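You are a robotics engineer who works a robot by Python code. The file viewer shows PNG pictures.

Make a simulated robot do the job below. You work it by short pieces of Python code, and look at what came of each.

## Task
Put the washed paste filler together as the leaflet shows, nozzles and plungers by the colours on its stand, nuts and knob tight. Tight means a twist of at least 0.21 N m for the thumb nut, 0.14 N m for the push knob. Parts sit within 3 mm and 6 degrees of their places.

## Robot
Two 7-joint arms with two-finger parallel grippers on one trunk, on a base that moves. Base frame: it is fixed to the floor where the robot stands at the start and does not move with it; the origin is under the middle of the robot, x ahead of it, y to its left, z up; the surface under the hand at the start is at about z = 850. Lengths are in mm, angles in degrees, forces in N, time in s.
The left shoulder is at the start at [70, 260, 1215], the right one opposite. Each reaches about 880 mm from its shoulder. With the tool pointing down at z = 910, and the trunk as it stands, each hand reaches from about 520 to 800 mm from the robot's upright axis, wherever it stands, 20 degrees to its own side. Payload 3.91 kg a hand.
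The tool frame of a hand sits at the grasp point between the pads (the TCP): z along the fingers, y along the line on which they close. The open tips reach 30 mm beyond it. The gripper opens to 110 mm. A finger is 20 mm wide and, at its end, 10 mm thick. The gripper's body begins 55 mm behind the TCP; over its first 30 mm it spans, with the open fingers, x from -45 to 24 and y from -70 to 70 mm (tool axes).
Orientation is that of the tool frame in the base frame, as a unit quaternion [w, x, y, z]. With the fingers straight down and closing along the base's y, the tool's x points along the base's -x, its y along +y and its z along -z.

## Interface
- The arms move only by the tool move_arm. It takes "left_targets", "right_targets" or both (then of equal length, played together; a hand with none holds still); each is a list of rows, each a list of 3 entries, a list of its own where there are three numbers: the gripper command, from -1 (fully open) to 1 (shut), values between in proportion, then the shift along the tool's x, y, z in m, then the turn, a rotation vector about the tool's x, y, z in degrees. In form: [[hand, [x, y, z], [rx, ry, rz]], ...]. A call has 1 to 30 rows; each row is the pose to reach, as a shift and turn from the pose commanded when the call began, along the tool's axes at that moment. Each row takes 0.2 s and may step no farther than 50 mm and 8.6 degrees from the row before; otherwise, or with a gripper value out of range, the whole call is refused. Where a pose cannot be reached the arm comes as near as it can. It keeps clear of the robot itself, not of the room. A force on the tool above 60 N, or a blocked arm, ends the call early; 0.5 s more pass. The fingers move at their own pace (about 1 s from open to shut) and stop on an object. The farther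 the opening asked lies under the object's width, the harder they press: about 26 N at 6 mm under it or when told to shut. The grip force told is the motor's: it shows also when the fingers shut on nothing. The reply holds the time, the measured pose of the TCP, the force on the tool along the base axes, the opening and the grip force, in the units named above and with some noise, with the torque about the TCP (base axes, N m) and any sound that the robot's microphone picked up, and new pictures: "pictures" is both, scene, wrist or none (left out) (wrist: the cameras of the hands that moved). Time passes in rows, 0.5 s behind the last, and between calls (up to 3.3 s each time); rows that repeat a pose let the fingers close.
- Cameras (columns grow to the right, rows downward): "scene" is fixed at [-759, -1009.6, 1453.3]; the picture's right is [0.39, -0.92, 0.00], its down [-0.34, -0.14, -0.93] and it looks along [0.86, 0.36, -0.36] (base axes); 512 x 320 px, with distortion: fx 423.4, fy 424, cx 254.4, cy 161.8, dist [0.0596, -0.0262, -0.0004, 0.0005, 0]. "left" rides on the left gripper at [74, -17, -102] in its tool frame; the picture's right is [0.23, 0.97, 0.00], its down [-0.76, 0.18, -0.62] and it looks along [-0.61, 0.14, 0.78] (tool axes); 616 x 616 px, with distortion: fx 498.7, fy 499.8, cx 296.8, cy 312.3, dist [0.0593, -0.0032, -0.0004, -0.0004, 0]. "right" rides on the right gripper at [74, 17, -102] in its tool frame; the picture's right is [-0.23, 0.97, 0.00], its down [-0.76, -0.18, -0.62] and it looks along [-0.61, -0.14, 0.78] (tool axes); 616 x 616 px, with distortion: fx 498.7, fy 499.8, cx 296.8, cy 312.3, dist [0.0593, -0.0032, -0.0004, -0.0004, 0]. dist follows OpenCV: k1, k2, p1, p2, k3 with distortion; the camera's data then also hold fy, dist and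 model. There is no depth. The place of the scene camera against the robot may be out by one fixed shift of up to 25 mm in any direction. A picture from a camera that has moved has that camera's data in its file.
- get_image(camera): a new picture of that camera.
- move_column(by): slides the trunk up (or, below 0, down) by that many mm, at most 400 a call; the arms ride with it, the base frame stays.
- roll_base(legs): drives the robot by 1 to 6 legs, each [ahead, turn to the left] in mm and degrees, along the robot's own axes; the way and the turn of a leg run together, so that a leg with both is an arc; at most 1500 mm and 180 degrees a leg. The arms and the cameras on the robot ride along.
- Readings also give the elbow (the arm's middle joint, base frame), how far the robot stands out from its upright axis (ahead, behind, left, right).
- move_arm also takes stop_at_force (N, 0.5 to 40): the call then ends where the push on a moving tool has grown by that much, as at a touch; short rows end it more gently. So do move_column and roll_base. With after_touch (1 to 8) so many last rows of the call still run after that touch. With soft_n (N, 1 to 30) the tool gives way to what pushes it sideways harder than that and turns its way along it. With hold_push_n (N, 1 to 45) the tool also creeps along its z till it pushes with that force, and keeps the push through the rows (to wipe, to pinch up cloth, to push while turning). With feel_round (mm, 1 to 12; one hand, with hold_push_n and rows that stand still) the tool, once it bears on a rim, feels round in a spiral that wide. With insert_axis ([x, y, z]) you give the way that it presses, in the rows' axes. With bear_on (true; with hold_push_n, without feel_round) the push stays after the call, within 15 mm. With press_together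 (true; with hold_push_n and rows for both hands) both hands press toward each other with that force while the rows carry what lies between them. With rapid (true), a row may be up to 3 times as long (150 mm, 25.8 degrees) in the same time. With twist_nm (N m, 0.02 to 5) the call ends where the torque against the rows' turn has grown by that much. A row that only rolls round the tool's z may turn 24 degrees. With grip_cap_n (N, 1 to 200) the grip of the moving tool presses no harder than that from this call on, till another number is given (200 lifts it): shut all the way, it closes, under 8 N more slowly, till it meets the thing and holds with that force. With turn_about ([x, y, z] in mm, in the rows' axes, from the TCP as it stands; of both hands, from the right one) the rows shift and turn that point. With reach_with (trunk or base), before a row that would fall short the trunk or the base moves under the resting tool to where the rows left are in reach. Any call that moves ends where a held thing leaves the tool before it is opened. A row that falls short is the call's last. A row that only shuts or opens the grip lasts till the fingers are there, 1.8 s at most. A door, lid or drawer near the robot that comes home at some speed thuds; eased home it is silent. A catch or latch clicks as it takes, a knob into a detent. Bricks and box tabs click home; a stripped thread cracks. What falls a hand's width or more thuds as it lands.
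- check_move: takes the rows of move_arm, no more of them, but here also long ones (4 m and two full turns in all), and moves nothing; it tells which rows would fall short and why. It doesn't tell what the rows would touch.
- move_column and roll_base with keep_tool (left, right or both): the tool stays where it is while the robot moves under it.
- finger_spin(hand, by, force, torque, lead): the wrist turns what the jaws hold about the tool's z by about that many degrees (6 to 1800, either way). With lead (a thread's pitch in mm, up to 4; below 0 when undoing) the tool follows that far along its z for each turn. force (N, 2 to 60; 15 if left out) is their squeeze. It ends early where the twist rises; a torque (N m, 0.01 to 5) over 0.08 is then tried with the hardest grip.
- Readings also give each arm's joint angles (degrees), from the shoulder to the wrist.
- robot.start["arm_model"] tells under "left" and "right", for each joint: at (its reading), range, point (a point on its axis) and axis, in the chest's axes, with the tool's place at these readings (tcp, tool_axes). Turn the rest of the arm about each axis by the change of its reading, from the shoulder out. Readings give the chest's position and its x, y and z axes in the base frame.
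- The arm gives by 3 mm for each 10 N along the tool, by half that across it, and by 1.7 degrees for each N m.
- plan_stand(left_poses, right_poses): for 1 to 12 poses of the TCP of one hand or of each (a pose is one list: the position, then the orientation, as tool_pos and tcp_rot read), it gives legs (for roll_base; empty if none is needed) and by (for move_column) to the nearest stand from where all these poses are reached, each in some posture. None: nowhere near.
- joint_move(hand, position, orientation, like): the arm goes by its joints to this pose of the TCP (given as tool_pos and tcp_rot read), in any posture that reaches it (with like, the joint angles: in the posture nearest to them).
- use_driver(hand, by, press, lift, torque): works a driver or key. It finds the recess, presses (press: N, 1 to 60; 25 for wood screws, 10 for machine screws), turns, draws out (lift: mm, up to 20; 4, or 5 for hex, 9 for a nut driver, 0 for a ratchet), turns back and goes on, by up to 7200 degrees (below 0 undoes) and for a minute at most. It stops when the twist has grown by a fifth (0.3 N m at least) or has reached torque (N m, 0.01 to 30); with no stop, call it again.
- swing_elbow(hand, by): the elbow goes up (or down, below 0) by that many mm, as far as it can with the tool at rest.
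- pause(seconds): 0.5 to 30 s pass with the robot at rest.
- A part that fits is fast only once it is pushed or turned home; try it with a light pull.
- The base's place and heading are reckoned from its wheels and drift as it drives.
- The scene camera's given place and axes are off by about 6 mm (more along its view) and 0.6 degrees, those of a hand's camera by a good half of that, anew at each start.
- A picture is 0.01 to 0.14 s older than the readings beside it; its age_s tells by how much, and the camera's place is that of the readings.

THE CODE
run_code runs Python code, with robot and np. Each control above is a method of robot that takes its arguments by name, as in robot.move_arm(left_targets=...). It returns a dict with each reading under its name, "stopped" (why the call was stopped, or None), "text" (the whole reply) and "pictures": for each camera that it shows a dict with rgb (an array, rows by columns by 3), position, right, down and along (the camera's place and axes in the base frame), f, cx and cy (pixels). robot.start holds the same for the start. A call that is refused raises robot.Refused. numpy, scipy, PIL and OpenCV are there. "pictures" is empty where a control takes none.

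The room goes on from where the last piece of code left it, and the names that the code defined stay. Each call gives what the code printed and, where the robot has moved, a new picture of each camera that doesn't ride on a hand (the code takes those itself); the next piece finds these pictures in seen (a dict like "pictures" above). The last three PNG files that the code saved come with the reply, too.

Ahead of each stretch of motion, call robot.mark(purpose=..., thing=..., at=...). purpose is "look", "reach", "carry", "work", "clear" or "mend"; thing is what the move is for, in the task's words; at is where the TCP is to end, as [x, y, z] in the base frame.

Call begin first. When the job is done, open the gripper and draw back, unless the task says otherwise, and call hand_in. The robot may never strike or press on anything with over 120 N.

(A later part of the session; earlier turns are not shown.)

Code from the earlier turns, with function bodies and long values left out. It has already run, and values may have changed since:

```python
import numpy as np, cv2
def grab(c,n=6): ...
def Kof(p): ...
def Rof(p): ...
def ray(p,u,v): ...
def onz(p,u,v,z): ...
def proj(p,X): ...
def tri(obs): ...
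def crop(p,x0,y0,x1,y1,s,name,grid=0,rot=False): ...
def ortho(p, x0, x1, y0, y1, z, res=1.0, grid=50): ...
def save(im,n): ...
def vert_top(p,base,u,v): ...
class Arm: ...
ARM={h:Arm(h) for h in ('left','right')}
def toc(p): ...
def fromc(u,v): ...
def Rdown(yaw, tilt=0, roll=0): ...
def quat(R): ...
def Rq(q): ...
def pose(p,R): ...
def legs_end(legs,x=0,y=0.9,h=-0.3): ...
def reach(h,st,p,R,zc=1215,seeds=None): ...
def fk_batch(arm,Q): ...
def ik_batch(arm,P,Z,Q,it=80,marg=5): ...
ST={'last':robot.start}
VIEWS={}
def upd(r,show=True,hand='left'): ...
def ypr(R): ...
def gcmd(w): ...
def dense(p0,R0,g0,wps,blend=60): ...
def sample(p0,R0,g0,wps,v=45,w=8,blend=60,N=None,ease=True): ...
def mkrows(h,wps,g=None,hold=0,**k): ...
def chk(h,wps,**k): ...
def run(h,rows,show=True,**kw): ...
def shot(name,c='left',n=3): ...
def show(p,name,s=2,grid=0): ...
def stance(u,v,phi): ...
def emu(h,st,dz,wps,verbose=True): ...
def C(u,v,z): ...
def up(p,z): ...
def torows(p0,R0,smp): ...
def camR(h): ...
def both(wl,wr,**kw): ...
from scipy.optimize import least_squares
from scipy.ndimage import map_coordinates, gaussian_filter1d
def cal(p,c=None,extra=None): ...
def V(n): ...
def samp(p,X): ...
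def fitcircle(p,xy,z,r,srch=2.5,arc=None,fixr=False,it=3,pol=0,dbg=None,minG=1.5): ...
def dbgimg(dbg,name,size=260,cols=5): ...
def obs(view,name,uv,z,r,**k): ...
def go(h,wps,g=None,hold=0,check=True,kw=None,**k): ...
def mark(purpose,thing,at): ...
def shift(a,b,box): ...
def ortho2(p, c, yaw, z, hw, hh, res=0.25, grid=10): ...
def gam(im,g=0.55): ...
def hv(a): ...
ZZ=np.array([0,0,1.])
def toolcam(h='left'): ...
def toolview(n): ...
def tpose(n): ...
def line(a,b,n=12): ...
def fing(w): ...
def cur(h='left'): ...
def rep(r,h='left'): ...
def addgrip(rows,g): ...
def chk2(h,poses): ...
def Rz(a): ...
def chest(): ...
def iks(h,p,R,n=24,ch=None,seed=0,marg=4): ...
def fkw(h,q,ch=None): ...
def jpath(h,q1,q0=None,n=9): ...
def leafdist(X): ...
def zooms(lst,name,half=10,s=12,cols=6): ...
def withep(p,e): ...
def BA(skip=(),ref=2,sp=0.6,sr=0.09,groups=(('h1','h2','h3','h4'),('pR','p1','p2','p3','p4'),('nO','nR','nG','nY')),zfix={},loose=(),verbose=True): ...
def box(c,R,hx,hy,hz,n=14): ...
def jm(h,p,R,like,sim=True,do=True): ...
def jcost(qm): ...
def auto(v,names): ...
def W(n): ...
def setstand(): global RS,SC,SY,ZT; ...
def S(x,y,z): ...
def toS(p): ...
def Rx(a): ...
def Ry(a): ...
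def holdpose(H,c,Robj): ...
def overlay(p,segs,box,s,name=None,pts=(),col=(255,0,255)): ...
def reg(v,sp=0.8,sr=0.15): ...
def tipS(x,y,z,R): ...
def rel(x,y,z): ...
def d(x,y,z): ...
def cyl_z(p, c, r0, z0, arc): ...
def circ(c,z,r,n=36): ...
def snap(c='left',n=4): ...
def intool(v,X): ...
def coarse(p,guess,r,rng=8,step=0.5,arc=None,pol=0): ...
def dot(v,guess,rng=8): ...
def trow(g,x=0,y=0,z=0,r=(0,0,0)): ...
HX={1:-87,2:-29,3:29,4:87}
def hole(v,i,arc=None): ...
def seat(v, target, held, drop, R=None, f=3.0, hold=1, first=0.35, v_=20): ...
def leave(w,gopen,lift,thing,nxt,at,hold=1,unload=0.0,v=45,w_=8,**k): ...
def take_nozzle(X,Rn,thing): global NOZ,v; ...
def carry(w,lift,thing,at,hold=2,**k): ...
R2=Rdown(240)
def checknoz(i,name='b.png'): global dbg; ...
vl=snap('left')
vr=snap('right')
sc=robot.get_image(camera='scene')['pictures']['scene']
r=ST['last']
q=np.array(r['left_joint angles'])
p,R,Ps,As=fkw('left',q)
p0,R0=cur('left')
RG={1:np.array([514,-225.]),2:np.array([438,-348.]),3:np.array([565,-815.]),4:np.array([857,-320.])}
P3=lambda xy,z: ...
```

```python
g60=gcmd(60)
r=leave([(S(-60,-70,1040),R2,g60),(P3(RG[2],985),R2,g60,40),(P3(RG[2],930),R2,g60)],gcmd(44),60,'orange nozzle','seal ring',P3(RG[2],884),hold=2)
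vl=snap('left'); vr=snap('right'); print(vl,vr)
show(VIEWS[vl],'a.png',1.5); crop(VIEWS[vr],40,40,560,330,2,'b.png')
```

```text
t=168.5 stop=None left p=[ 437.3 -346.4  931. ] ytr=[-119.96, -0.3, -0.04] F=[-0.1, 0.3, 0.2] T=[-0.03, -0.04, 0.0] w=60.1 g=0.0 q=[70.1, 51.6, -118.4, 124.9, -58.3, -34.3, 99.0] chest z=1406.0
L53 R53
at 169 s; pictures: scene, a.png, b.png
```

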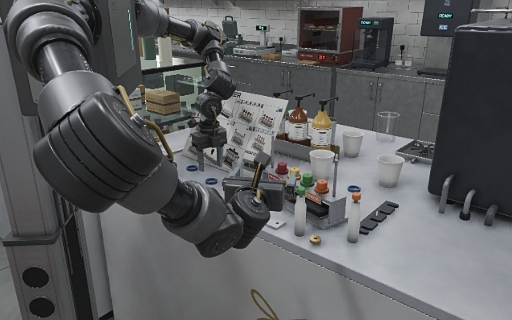

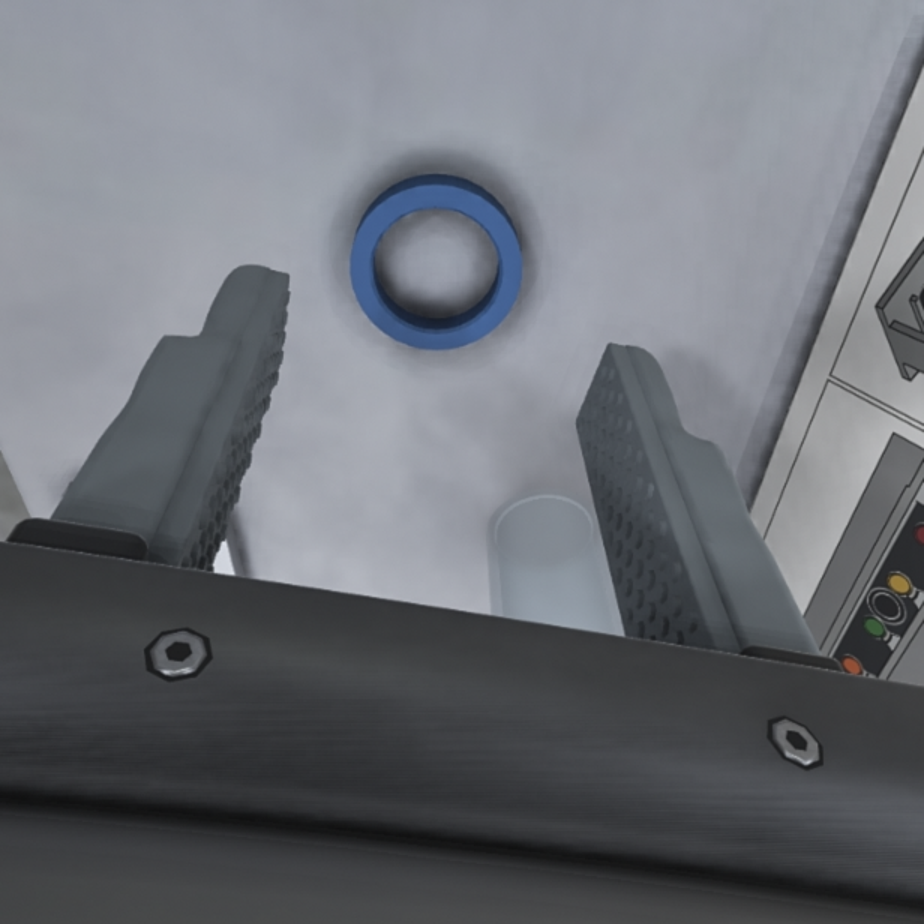

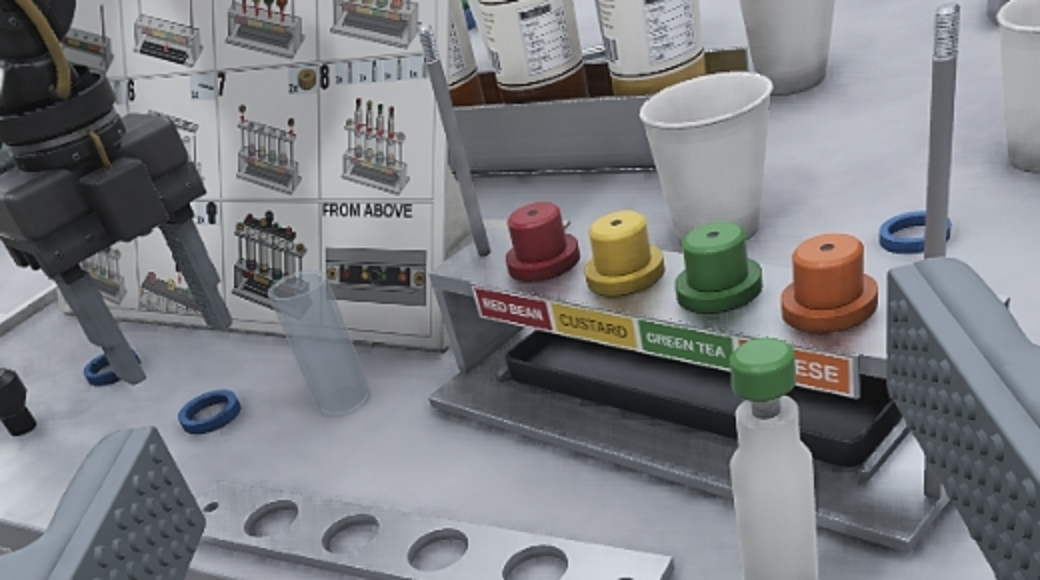

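```python
p=V('L53'); dbg=[]
g=onz(p,436/1.5,265/1.5,858)
print(g)
# arcs: camera is toward heading 60 deg
for z in (856,858,860):
    g=onz(p,436/1.5,265/1.5,z)
    a=fitcircle(p,g,z,21,srch=2,arc=(160,320),dbg=dbg)
    b=fitcircle(p,g,z,15.3,srch=1.5,arc=(-20,140),dbg=dbg)
    print(z,a['c'].round(2),round(a['r'],2),a['inl'],b['c'].round(2),round(b['r'],2),b['inl'])
pr=V('R53'); u=np.array([40+209.5/2,40+408/2])-0.25
X,res=tri([(p,*a['uv']),(pr,*u)]); print(X,res)
crop(p,220,105,360,245,6,'a.png'); crop(pr,115,220,175,270,12,'b.png',grid=10)
```

```text
[ 435.68804782 -345.9012982   858.        ]
856 [ 434.65 -348.66  856.  ] 21.18 1.0 [ 434.26 -349.36  856.  ] 16.67 0.7962962962962963
858 [ 434.93 -347.83  858.  ] 20.94 1.0 [ 434.56 -348.49  858.  ] 16.47 0.7777777777777778
860 [ 435.22 -347.    860.  ] 20.69 1.0 [ 434.86 -347.65  860.  ] 16.28 0.8518518518518519
[ 436.22941637 -349.67253043  857.58581099] [array([4.9, 3.1]), array([-1.2,  0.9])]
at 169 s; pictures: a.png, b.png
```

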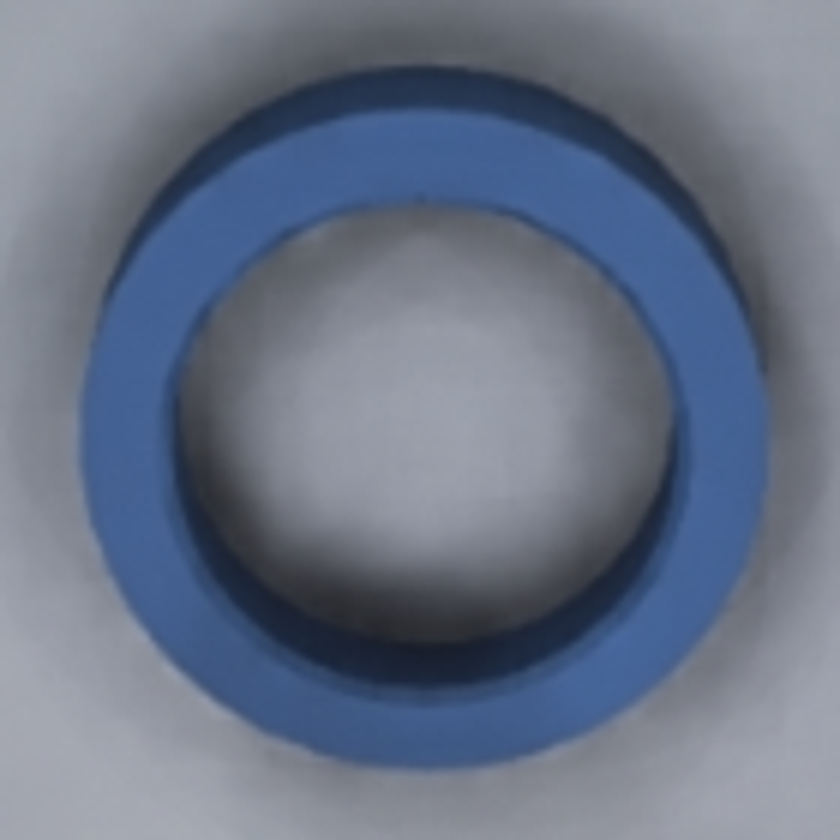

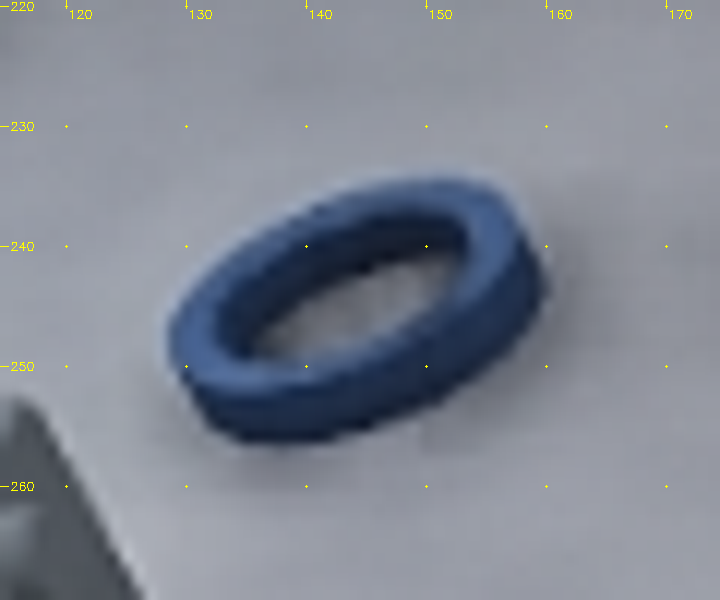

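```python
def edges(p,X,Xn,srch=3.0,pol=0,minG=2.0,sig=0.8):
    # X: model points, Xn: the same points pushed outward; returns measured edge pixels
    u=proj(p,X); n=proj(p,Xn)-u
    t=np.gradient(u,axis=0); t/=np.linalg.norm(t,axis=1)[:,None]+1e-9; nn=np.c_[t[:,1],-t[:,0]]; nn*=np.sign((nn*n).sum(1))[:,None]
    s=np.arange(-srch-2,srch+2.01,0.25); U=u[:,None]+s[None,:,None]*nn[:,None]
    im=p['rgb'].astype(np.float32)
    I=cv2.remap(im,U[...,0].astype(np.float32),U[...,1].astype(np.float32),cv2.INTER_LINEAR)
    Gd=gaussian_filter1d(I,sig/0.25,axis=1,order=1,mode='nearest')*4; G=np.linalg.norm(Gd,axis=2)
    if pol: G=G*(np.sign(Gd.sum(2))==pol)
    G=G[:,8:-8]; s=s[8:-8]; j=G.argmax(1); g=G[np.arange(len(j)),j]
    ok=(j>0)&(j<len(s)-1)&(g>minG)&(u.min(1)>3)&(u.max(1)<612)
    return u+s[j][:,None]*nn,nn,ok,g
def cpts(c,B,dz,r,th): return c+B[:,2]*dz+r*(np.outer(np.cos(th),B[:,0])+np.outer(np.sin(th),B[:,1]))
def fitm(p,x0,model,srch=(4,2,1.5),free=None,name=None,s=5,prior=None):
    # model(x)-> list of (c,B,dz,r,(a0,a1),pol); angles in the frame B
    x=np.array(x0,float); free=list(range(len(x))) if free is None else free
    ths=lambda a: np.radians(np.arange(a[0],a[1]+0.1,3))
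    for sr in srch:
        E=[edges(p,cpts(c,B,dz,r,ths(a)),cpts(c,B,dz,r+0.3,ths(a)),sr,pol) for c,B,dz,r,a,pol in model(x)]
        def f(y):
            z=x.copy(); z[free]=y
            o=[(((proj(p,cpts(c,B,dz,r,ths(a)))-e[0])*e[1]).sum(1))[e[2]] for (c,B,dz,r,a,pol),e in zip(model(z),E)]
            if prior is not None: o.append(prior(z))
            return np.concatenate(o)
        so=least_squares(f,x[free],loss='cauchy',f_scale=0.35); x[free]=so.x
    inl=(np.abs(so.fun)<0.6).sum()/sum(len(e[2]) for e in E)
    if name:
        segs=[cpts(c,B,dz,r,ths(a)) for c,B,dz,r,a,pol in model(x)]; uv=proj(p,np.vstack(segs)); lo=np.maximum(uv.min(0)-14,0).astype(int); hi=np.minimum(uv.max(0)+14,616).astype(int)
        s=min(s,900/max(hi-lo)); overlay(p,segs,(lo[0],lo[1],hi[0],hi[1]),s,name)
    return x,round(float(inl),2)
def camB(p,c,ax=ZZ):
    d=np.array(p['position'])-c; d=d-ax*(d@ax); d/=np.linalg.norm(d); return np.c_[d,np.cross(ax,d),ax]
p=V('L53'); B=camB(p,np.array([435,-348,857.5]))
m=lambda x:[(x[:3],B,0,21,(100,260),0),(x[:3],B,0,21,(-60,60),0),(x[:3],B,-x[3],21,(-60,60),0),(x[:3],B,-x[3],x[4],(125,235),0),(x[:3],B,0,x[5],(-50,50),0)]
x,inl=fitm(p,[435,-348,857.5,7,15.5,16],m,name='a.png',s=6); print(x.round(2),inl)
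```

```text
[ 434.93 -347.86  857.85    7.71   15.7    15.65] 0.97
at 169 s; pictures: a.png
```

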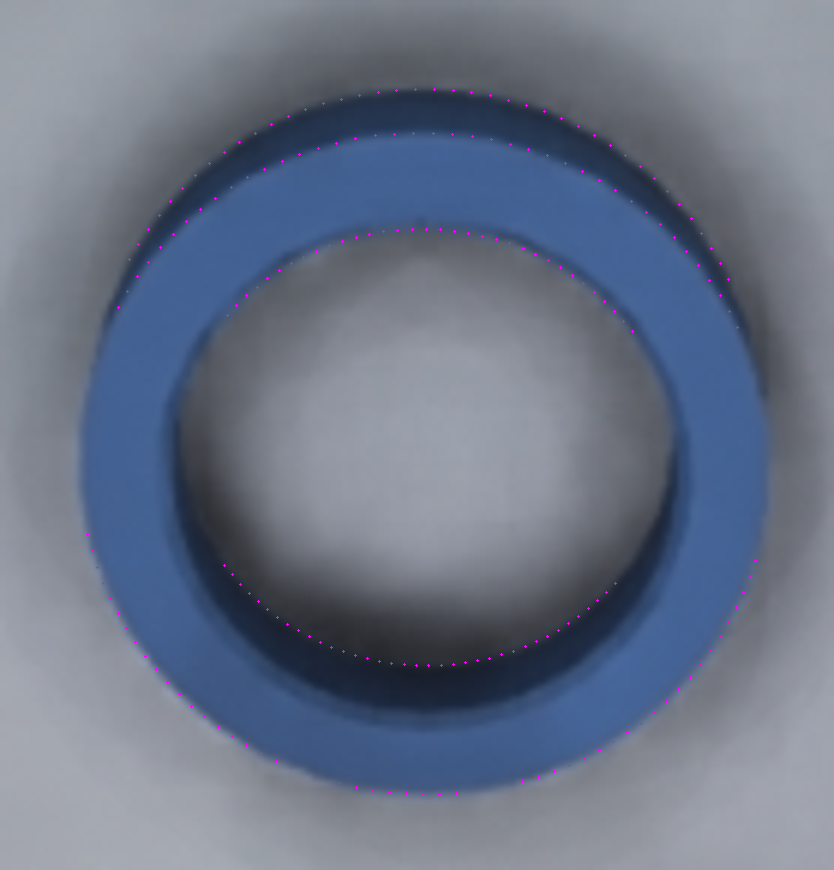

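```python
def ringfit(v,guess,name='a.png'):
    p=V(v); g=coarse(p,np.array(guess,float),21,rng=14,step=1.0); B=camB(p,g)
    m=lambda x:[(x[:3],B,0,21,(100,260),0),(x[:3],B,-7.8,21,(-60,60),0),(x[:3],B,-7.8,15.68,(125,235),0),(x[:3],B,0,15.68,(-50,50),0)]
    best=None
    for d in (0,-1.5,1.5):
        x,inl=fitm(p,g+B[:,0]*d,m,srch=(5,2.5,1.5))
        if best is None or inl>best[1]: best=(x,inl)
    x,inl=fitm(p,best[0],m,srch=(1.5,),name=name); print('ring',x.round(2),inl); return x
def grab(v,target,R,wpre,wgrip,thing,first=0.45,v_=25,h='left'):
    # target: TCP place in the coordinates of view v
    p,Rt=tpose(v); p0,R0_=cur(h); end=p0+(np.array(target)-p); mid=np.r_[end[:2],p0[2]+first*(end[2]-p0[2])]
    print('shift',(end-p0).round(1))
    rows=mkrows(h,[(mid,R,gcmd(wpre),12),(end,R,gcmd(wpre))],v=v_)
    rows+=[[gcmd(wgrip)]+rows[-1][1:]]
    t=robot.check_move(**{h+'_targets':rows})['text']
    if 'every row' not in t: print(t); return
    mark('reach',thing,end); return run(h,rows)
r=grab('L53',[434.93,-347.86,857.85+24.7],R2,54,37.5,'seal ring')
vl=snap('left'); vr=snap('right'); print(vl,vr)
show(VIEWS[vl],'a.png',1.5); crop(VIEWS[vr],90,180,210,280,8,'b.png')
```

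```text
shift [ -2.4  -1.6 -48.5]
t=170.5 stop=None left p=[ 436.3 -350.1  881.9] ytr=[-120.05, 0.47, 0.08] F=[-0.4, -0.2, -0.1] T=[0.02, 0.0, 0.01] w=41.2 g=14.9 q=[62.9, 50.1, -117.6, 116.7, -50.3, -35.9, 90.0] chest z=1406.0
Traceback (most recent call last):
  File "code91", line 19, in <module>
    vl=snap('left'); vr=snap('right'); print(vl,vr)
  File "code68", line 5, in snap
    ST['snapclock']=ST['last']['clock']; nm=c[0].upper()+str(NV_[0]); shot(nm,c,n); return nm
                                                                      ~~~~^^^^^^^^
  File "code9", line 60, in shot
    p=grab(c,n); p['state']={k:v for k,v in ST['last'].items() if k not in('pictures','text')}; p['cam']=c; p['epoch']=ST.get('epoch',0); VIEWS[name]=p; return p
TypeError: grab() missing 4 required positional arguments: 'R', 'wpre', 'wgrip', and 'thing'
at 171 s; pictures: scene
```

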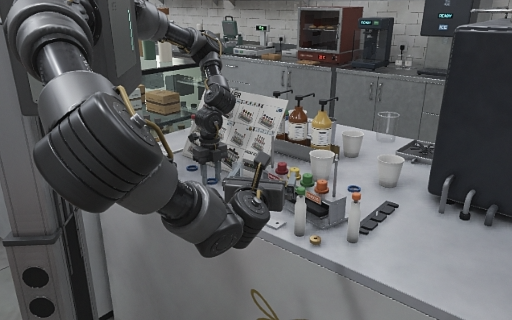

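```python
import linecache,re
take=grab
src=None
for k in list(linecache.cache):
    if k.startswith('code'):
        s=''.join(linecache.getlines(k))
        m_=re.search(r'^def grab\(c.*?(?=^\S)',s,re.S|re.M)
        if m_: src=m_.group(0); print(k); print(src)
exec(src)
vl=snap('left'); vr=snap('right'); print(vl,vr)
show(VIEWS[vl],'a.png',1.5); crop(VIEWS[vr],90,180,210,280,8,'b.png')
```

```text
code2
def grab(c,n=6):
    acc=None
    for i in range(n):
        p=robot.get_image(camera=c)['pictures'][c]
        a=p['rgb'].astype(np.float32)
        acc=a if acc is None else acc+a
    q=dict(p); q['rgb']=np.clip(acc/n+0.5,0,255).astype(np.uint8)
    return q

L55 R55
at 171 s; pictures: a.png, b.png
```

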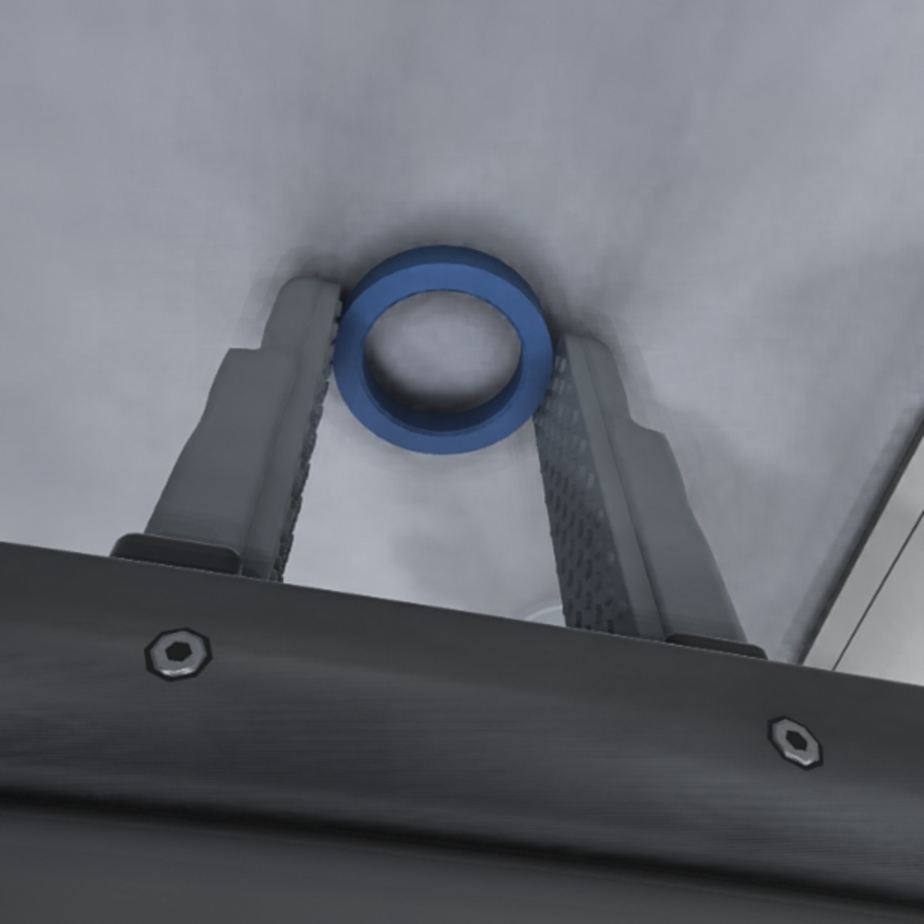

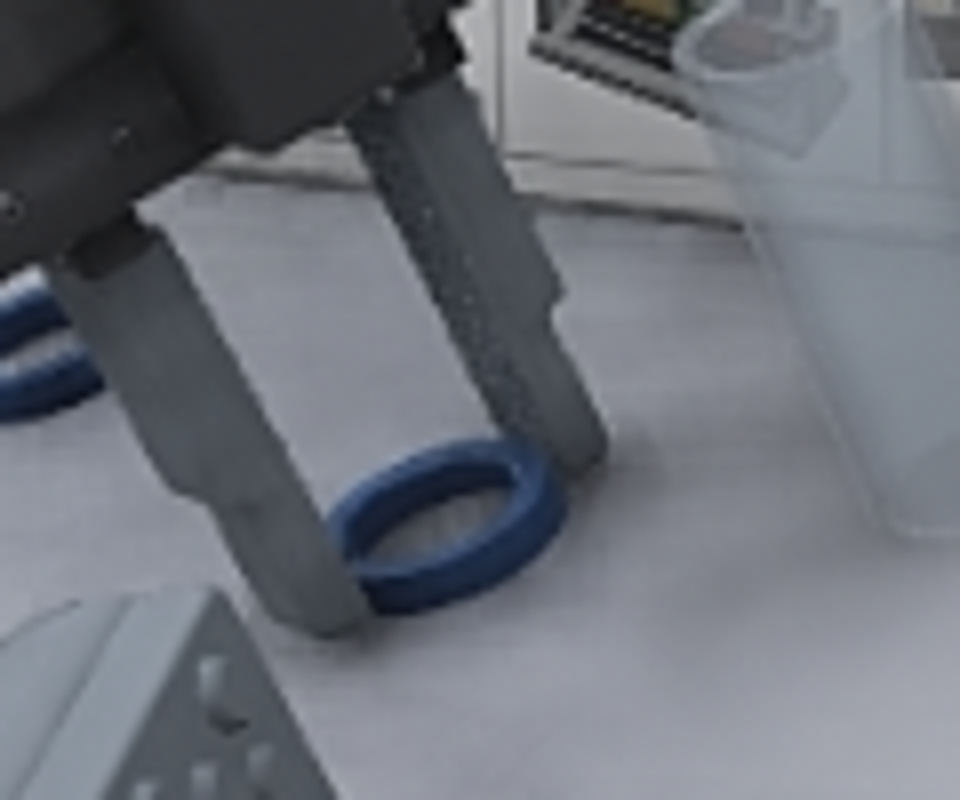

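```python
x=ringfit('L55',cur('left')[0]-ZZ*24.7,None); print('in tool',intool('L55',x).round(2))
R26=Rdown(260)
r=carry([(P3(RG[2],1000),R2,None,50),(S(-120,-85,1035),R26,None,40),(S(-87,0,1025),R26,None,12),(S(-87,0,1002),R26)],40,'seal ring',S(-87,0,971))
vl=snap('left'); vr=snap('right'); print(vl,vr)
show(VIEWS[vl],'a.png',1.5); crop(VIEWS[vr],220,0,560,260,3,'b.png')
```

```text
ring [ 436.6  -350.29  857.79] 0.9
in tool [ 0.28 -0.11 24.23]
t=173.3 stop=None left p=[ 436.3 -606.  1004.3] ytr=[-100.03, -0.23, 0.07] F=[0.2, -0.4, -1.2] T=[-0.01, -0.03, -0.03] w=40.9 g=15.4 q=[85.8, 24.1, -111.3, 89.6, -67.2, -3.6, 117.8] chest z=1400.6
L56 R56
at 173 s; pictures: scene, a.png, b.png
```

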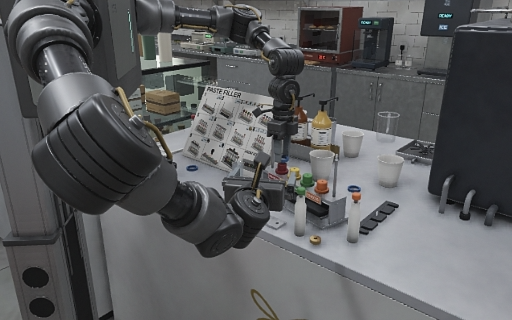

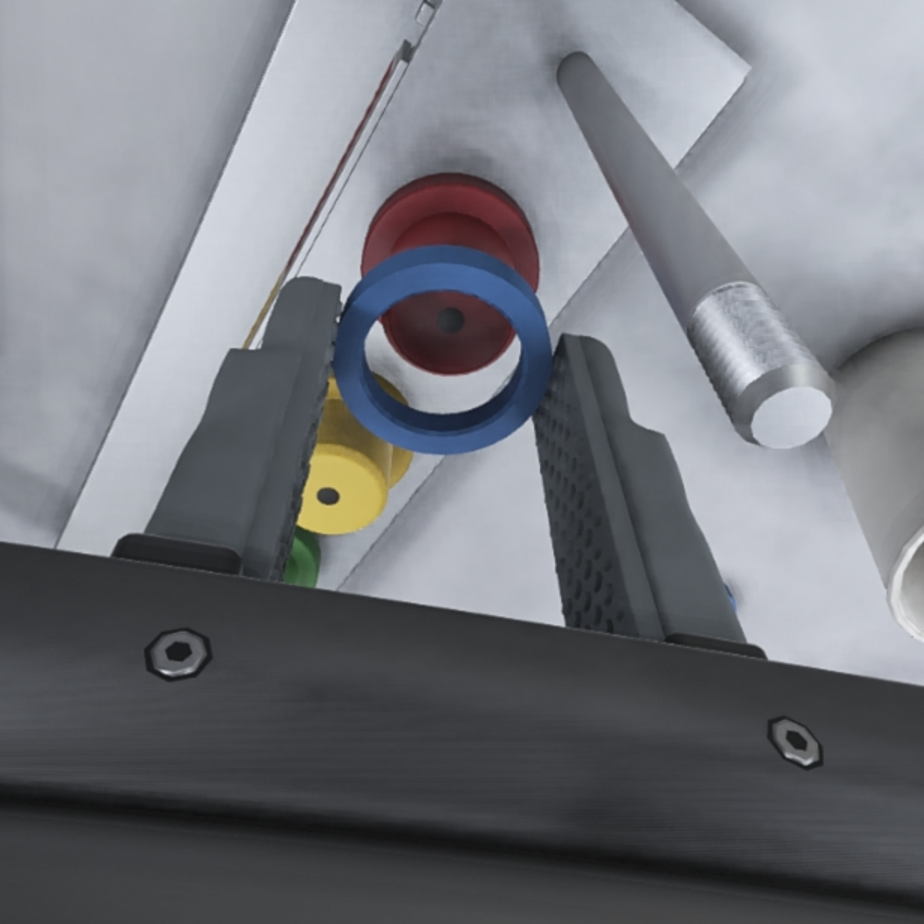

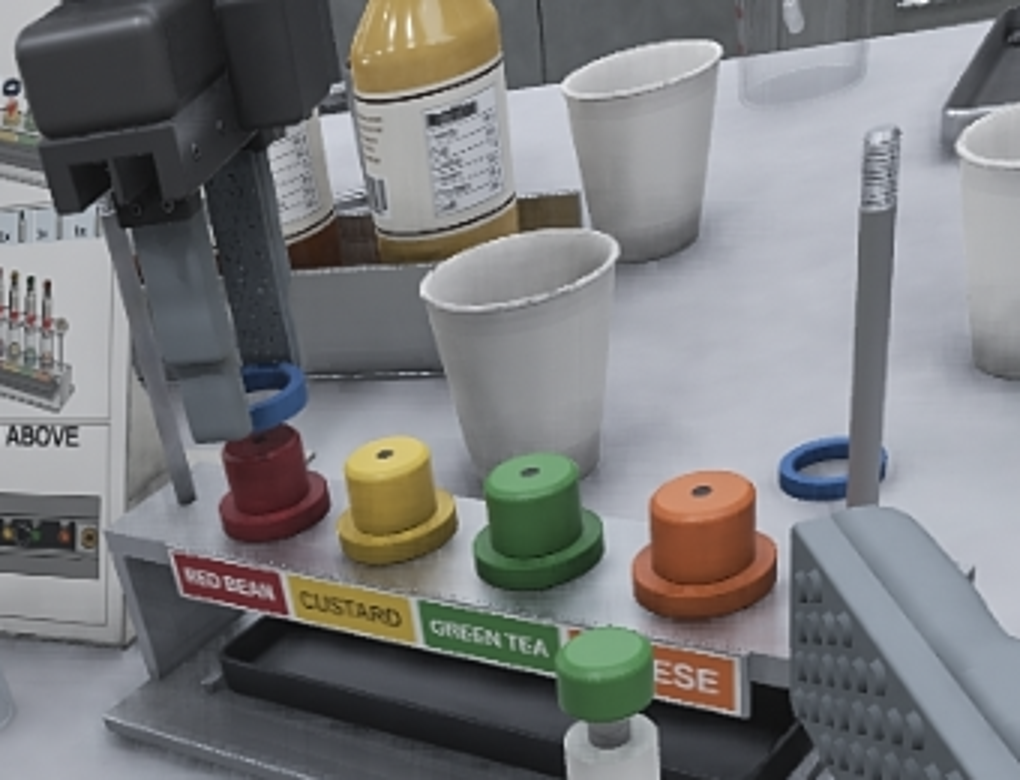

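```python
def nozfit(v,i,name='a.png',extra=True):
    p=V(v); g=coarse(p,S(HX[i],0,960.5),2.93,rng=7); B=camB(p,g)
    m=lambda x:[(x[:3],B,0,2.93,(0,357),0),(x[:3],B,-22.1,21,(-65,65),0),(x[:3],B,-30.1,21,(-50,50),0)]
    x,inl=fitm(p,g,m,srch=(3,2,1.5),name=name); print('nozzle',x.round(2),'S',toS(x).round(2),inl); return x
def heldring(v,name='b.png',g=(0.2,0,24.3)):
    p=V(v); tp,tR=tpose(v); c=tp+tR@np.array(g); B=camB(p,c)
    m=lambda x:[(x[:3],B,0,21,(120,240),0),(x[:3],B,0,21,(-50,50),0),(x[:3],B,-7.8,21,(-50,50),0),(x[:3],B,0,15.68,(-50,50),0),(x[:3],B,-7.8,15.68,(130,230),0)]
    x,inl=fitm(p,c,m,srch=(3,2,1.5),name=name); print('held ring',intool(v,x).round(2),inl); return intool(v,x)
nz=nozfit('L56',1); hr=heldring('L56')
tp,tR=tpose('L56'); print(nz-(tp+tR@hr))
```

```text
nozzle [ 429.87 -613.9   959.34] S [-77.01  -2.82 959.34] 0.22
held ring [ 0.1  -0.1  24.59] 0.83
[ -6.35554744  -8.07060626 -20.38532442]
at 173 s; pictures: a.png, b.png
```

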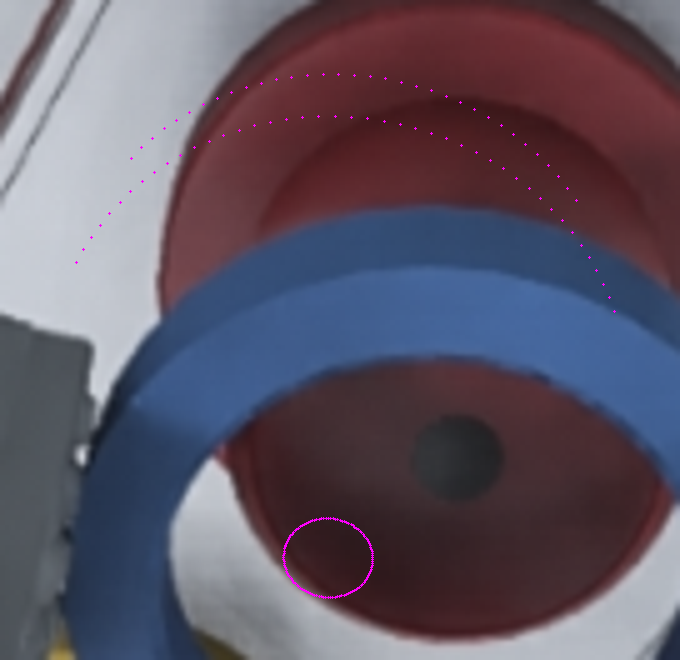

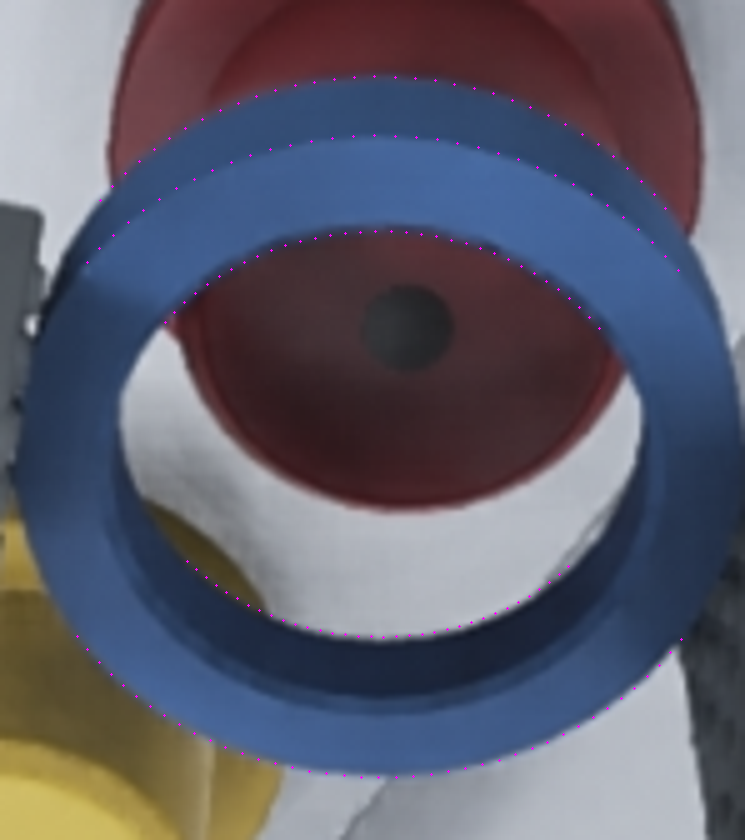

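```python
def nozfit(v,i,name='a.png',px=None,far=(120,240)):
    p=V(v)
    if px is None:
        g0=S(HX[i],0,930.4); B=camB(p,g0); a=np.degrees(np.arctan2(B[1,0],B[0,0]))
        g=coarse(p,g0,21,rng=6,arc=(a-60,a+60),pol=1)+ZZ*30.1
    else: g=onz(p,*px,960.5)
    B=camB(p,g)
    m=lambda x:[(x[:3],B,0,2.93,(0,357),0),(x[:3],B,-22.1,21,(-45,45),0),(x[:3],B,-30.1,21,(-60,60),0)]+([(x[:3],B,-x[3],15,far,0)] if far else [])
    x,inl=fitm(p,np.r_[g,1.5],m,srch=(4,2,1.5),name=name,free=[0,1,2,3] if far else [0,1,2]); print('nozzle',x.round(2),'S',toS(x[:3]).round(2),inl); return x[:3]
nz=nozfit('L56',1)
print(nz-(tp+tR@hr))
d=dot('L56',onz(V('L56'),328/1.5,495/1.5,960.5),2); print(toS(d['c']),d['r'])
```

```text
nozzle [ 437.94 -606.13  959.54    2.44] S [-8.7760e+01  3.6000e-01  9.5954e+02] 0.9
[  1.71868693  -0.29844278 -20.17912329]
[-3.05100697e+01  5.34841115e-01  9.60500000e+02] 2.8798757730519067
at 173 s; pictures: a.png
```

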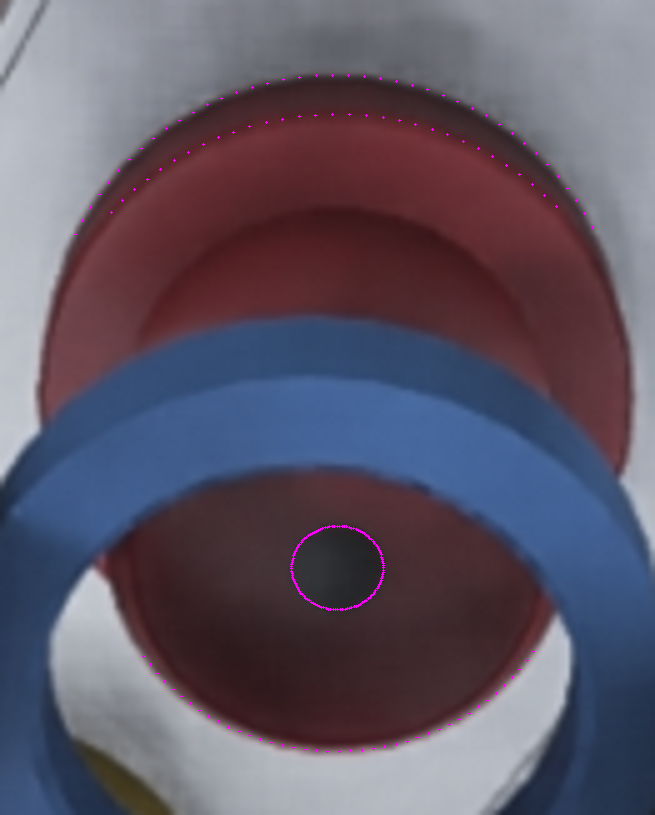

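```python
r=seat('L56',nz,hr,14.1+1.0,f=3.0,first=0.22)
vl=snap('left'); vr=snap('right'); print(vl,vr)
show(VIEWS[vl],'a.png',1.5); crop(VIEWS[vr],250,100,400,220,6,'b.png')
```

```text
shift [  1.7  -0.3 -20.2]
t=175.4 stop=stopped in row 5 (left hand): the force on the tool changed by as much as was asked; the commanded pose now lies on the row's line, as far along as the tool got left p=[ 438.2 -606.9  969.8] ytr=[-100.0, -0.23, 0.08] F=[0.3, -0.8, 0.7] T=[-0.01, 0.01, -0.02] w=40.9 g=14.9 q=[82.1, 23.1, -112.1, 85.4, -64.6, -5.3, 114.8] chest z=1400.5
   >> ["stopped in row 5 (left hand): the force on the tool changed by as much as was asked; the commanded pose now lies on the row's line, as far along as the tool got"]
L57 R57
at 175 s; pictures: scene, a.png, b.png
```

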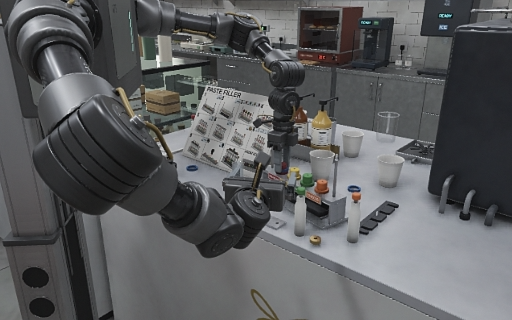

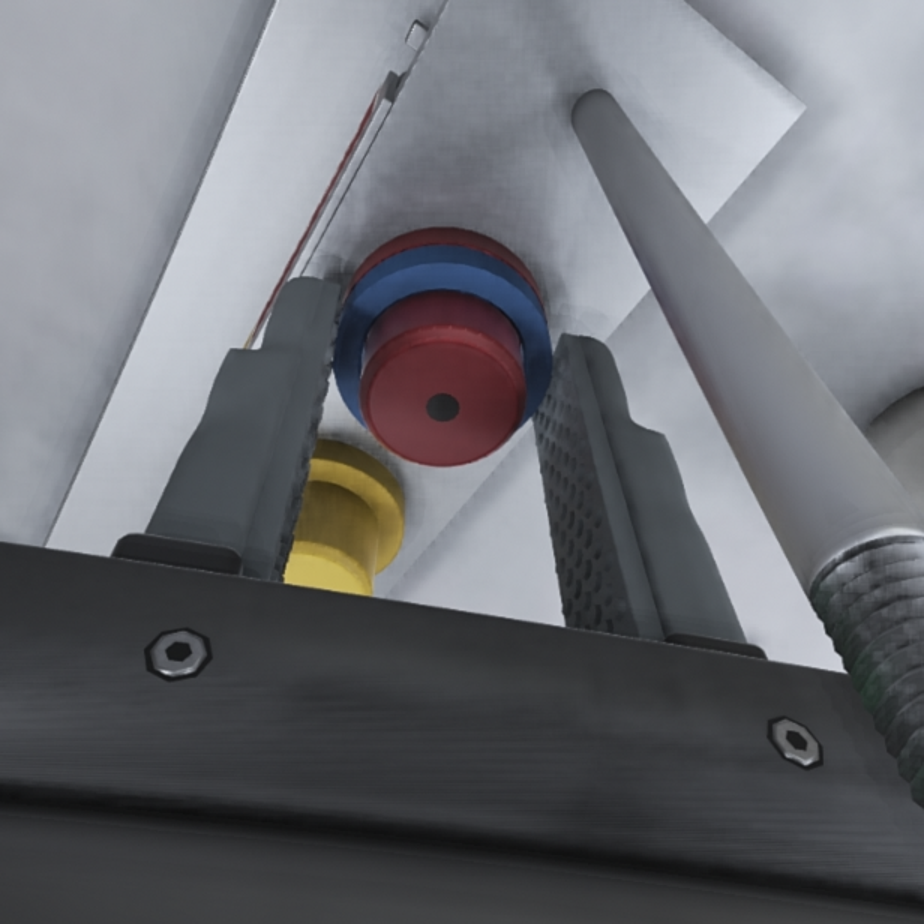

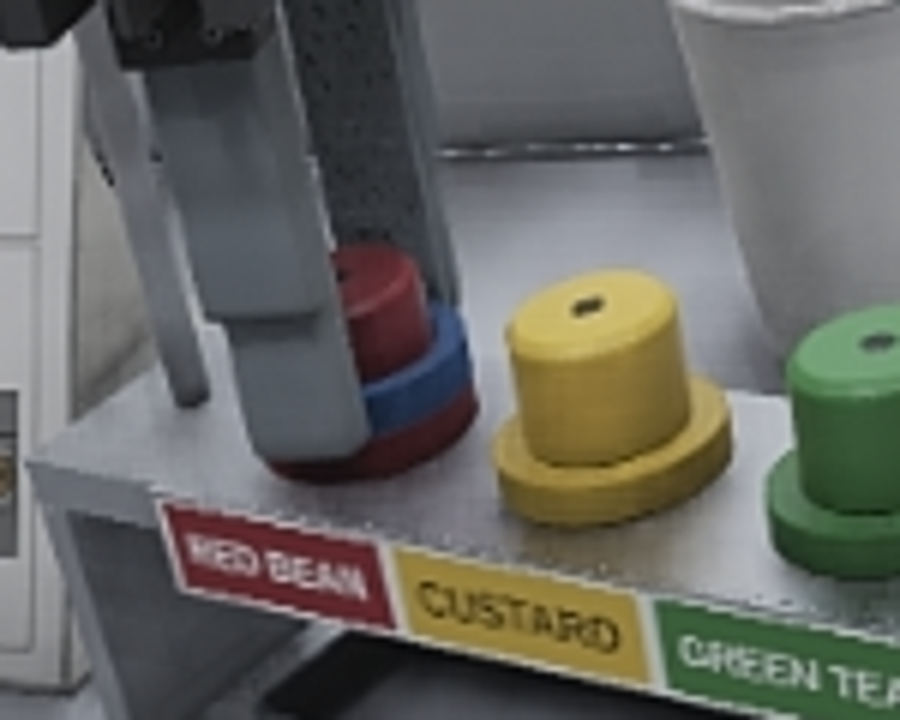

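```python
RG[1]=np.array([512,-225.])
r=leave([(S(-120,-85,1035),R26,g60,40),(P3(RG[1],990),R2,g60,45),(P3(RG[1],930),R2,g60)],gcmd(54),55,'seal ring','seal ring',P3(RG[1],882),hold=2)
vl=snap('left'); vr=snap('right'); print(vl,vr)
show(VIEWS[vl],'b.png',1.5); x=ringfit(vl,P3(RG[1],858))
```

```text
t=179.4 stop=None left p=[ 512.7 -226.3  930.2] ytr=[-120.1, -0.01, -0.15] F=[-0.1, -0.3, 0.9] T=[-0.01, -0.01, 0.01] w=59.2 g=0.0 q=[67.1, 77.6, -122.9, 124.6, -42.2, -32.2, 66.1] chest z=1404.1
L58 R58
ring [ 512.82 -225.81  858.9 ] 0.84
at 179 s; pictures: scene, b.png, a.png
```

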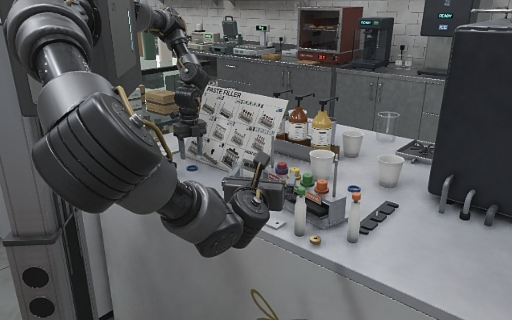

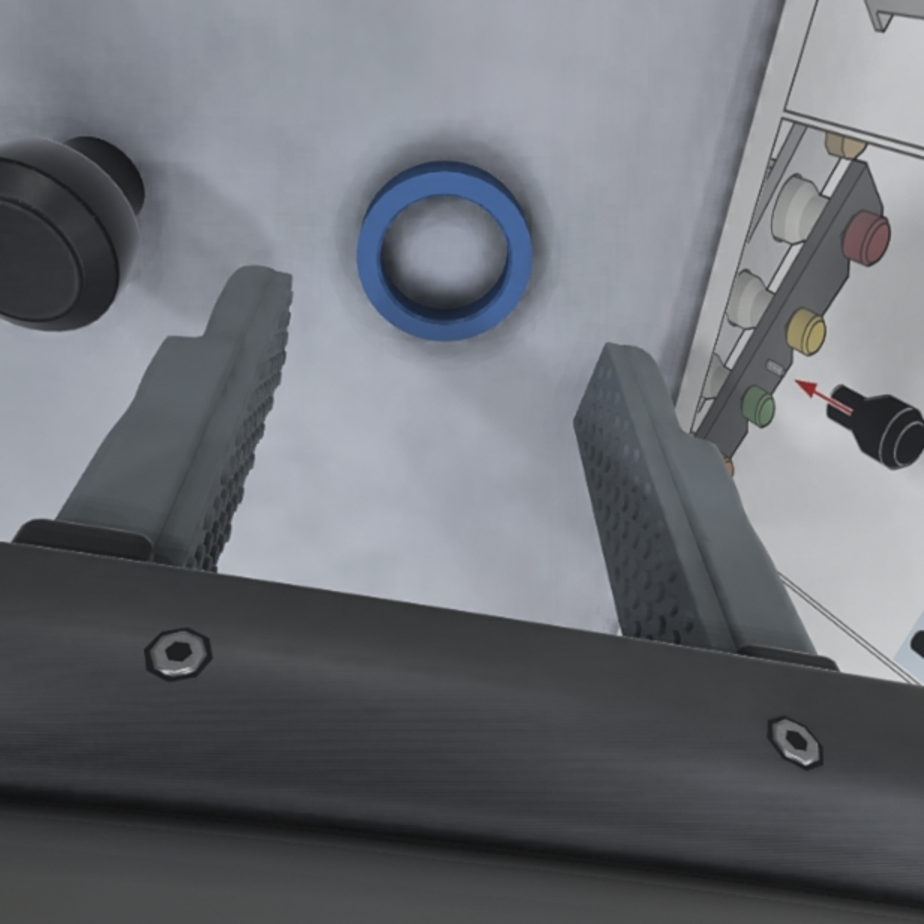

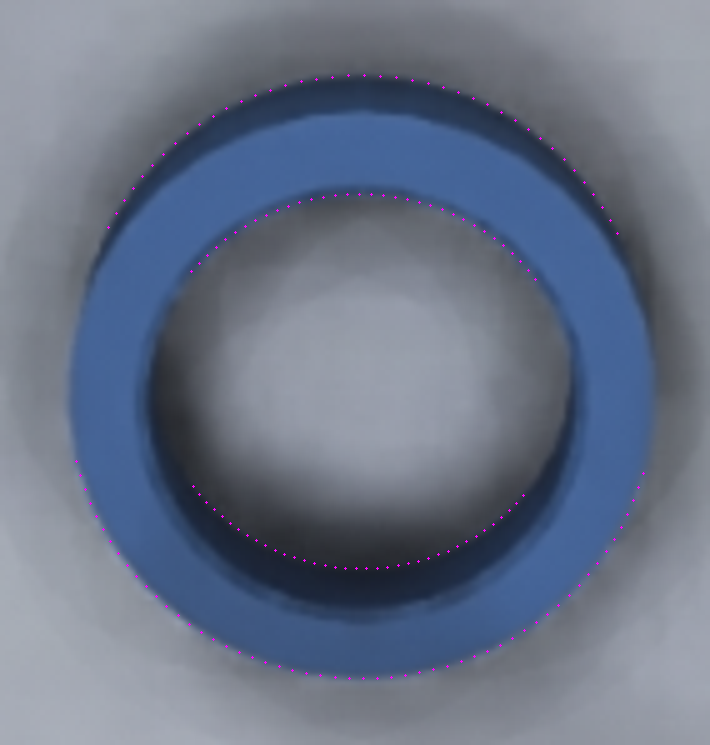

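```python
r=take('L58',x+ZZ*24.5,R2,54,37.5,'seal ring')
vl=snap('left'); print(vl); hr=heldring(vl,'c.png')
if 39.5<r['left_gripper_width']<42.5 and abs(hr[0])<2.5:
    r=carry([(P3(RG[1],1000),R2,None,50),(S(-110,-85,1035),R2,None,45),(S(-29,0,1025),R2,None,12),(S(-29,0,1001),R2)],40,'seal ring',S(-29,0,970))
    vl=snap('left'); vr=snap('right'); print(vl,vr)
    nz=nozfit(vl,2); hr=heldring(vl); tp,tR=tpose(vl); print(nz-(tp+tR@hr))
```

```text
shift [  0.2   0.7 -47.2]
t=181.3 stop=None left p=[ 512.3 -223.9  882.5] ytr=[-120.18, 0.01, -0.15] F=[0.1, -0.2, -0.1] T=[0.06, -0.01, -0.01] w=41.2 g=15.5 q=[59.6, 72.7, -123.6, 117.1, -32.4, -32.2, 61.6] chest z=1404.1
L59
held ring [ 0.25 -0.11 23.92] 0.98
t=184.8 stop=None left p=[ 407.5 -656.9 1002.5] ytr=[-119.53, -0.09, 0.34] F=[-1.3, 0.4, -0.9] T=[-0.02, 0.02, -0.01] w=40.9 g=15.1 q=[85.3, 15.2, -111.3, 78.1, -67.2, -0.2, 96.4] chest z=1402.5
L60 R60
nozzle [ 408.5  -657.23  959.98    2.49] S [-2.8780e+01 -1.0000e-02  9.5998e+02] 0.97
held ring [ 0.18 -0.11 23.96] 0.8
[  1.00390256  -0.24355285 -18.73831404]
at 185 s; pictures: scene, c.png, a.png, b.png
```

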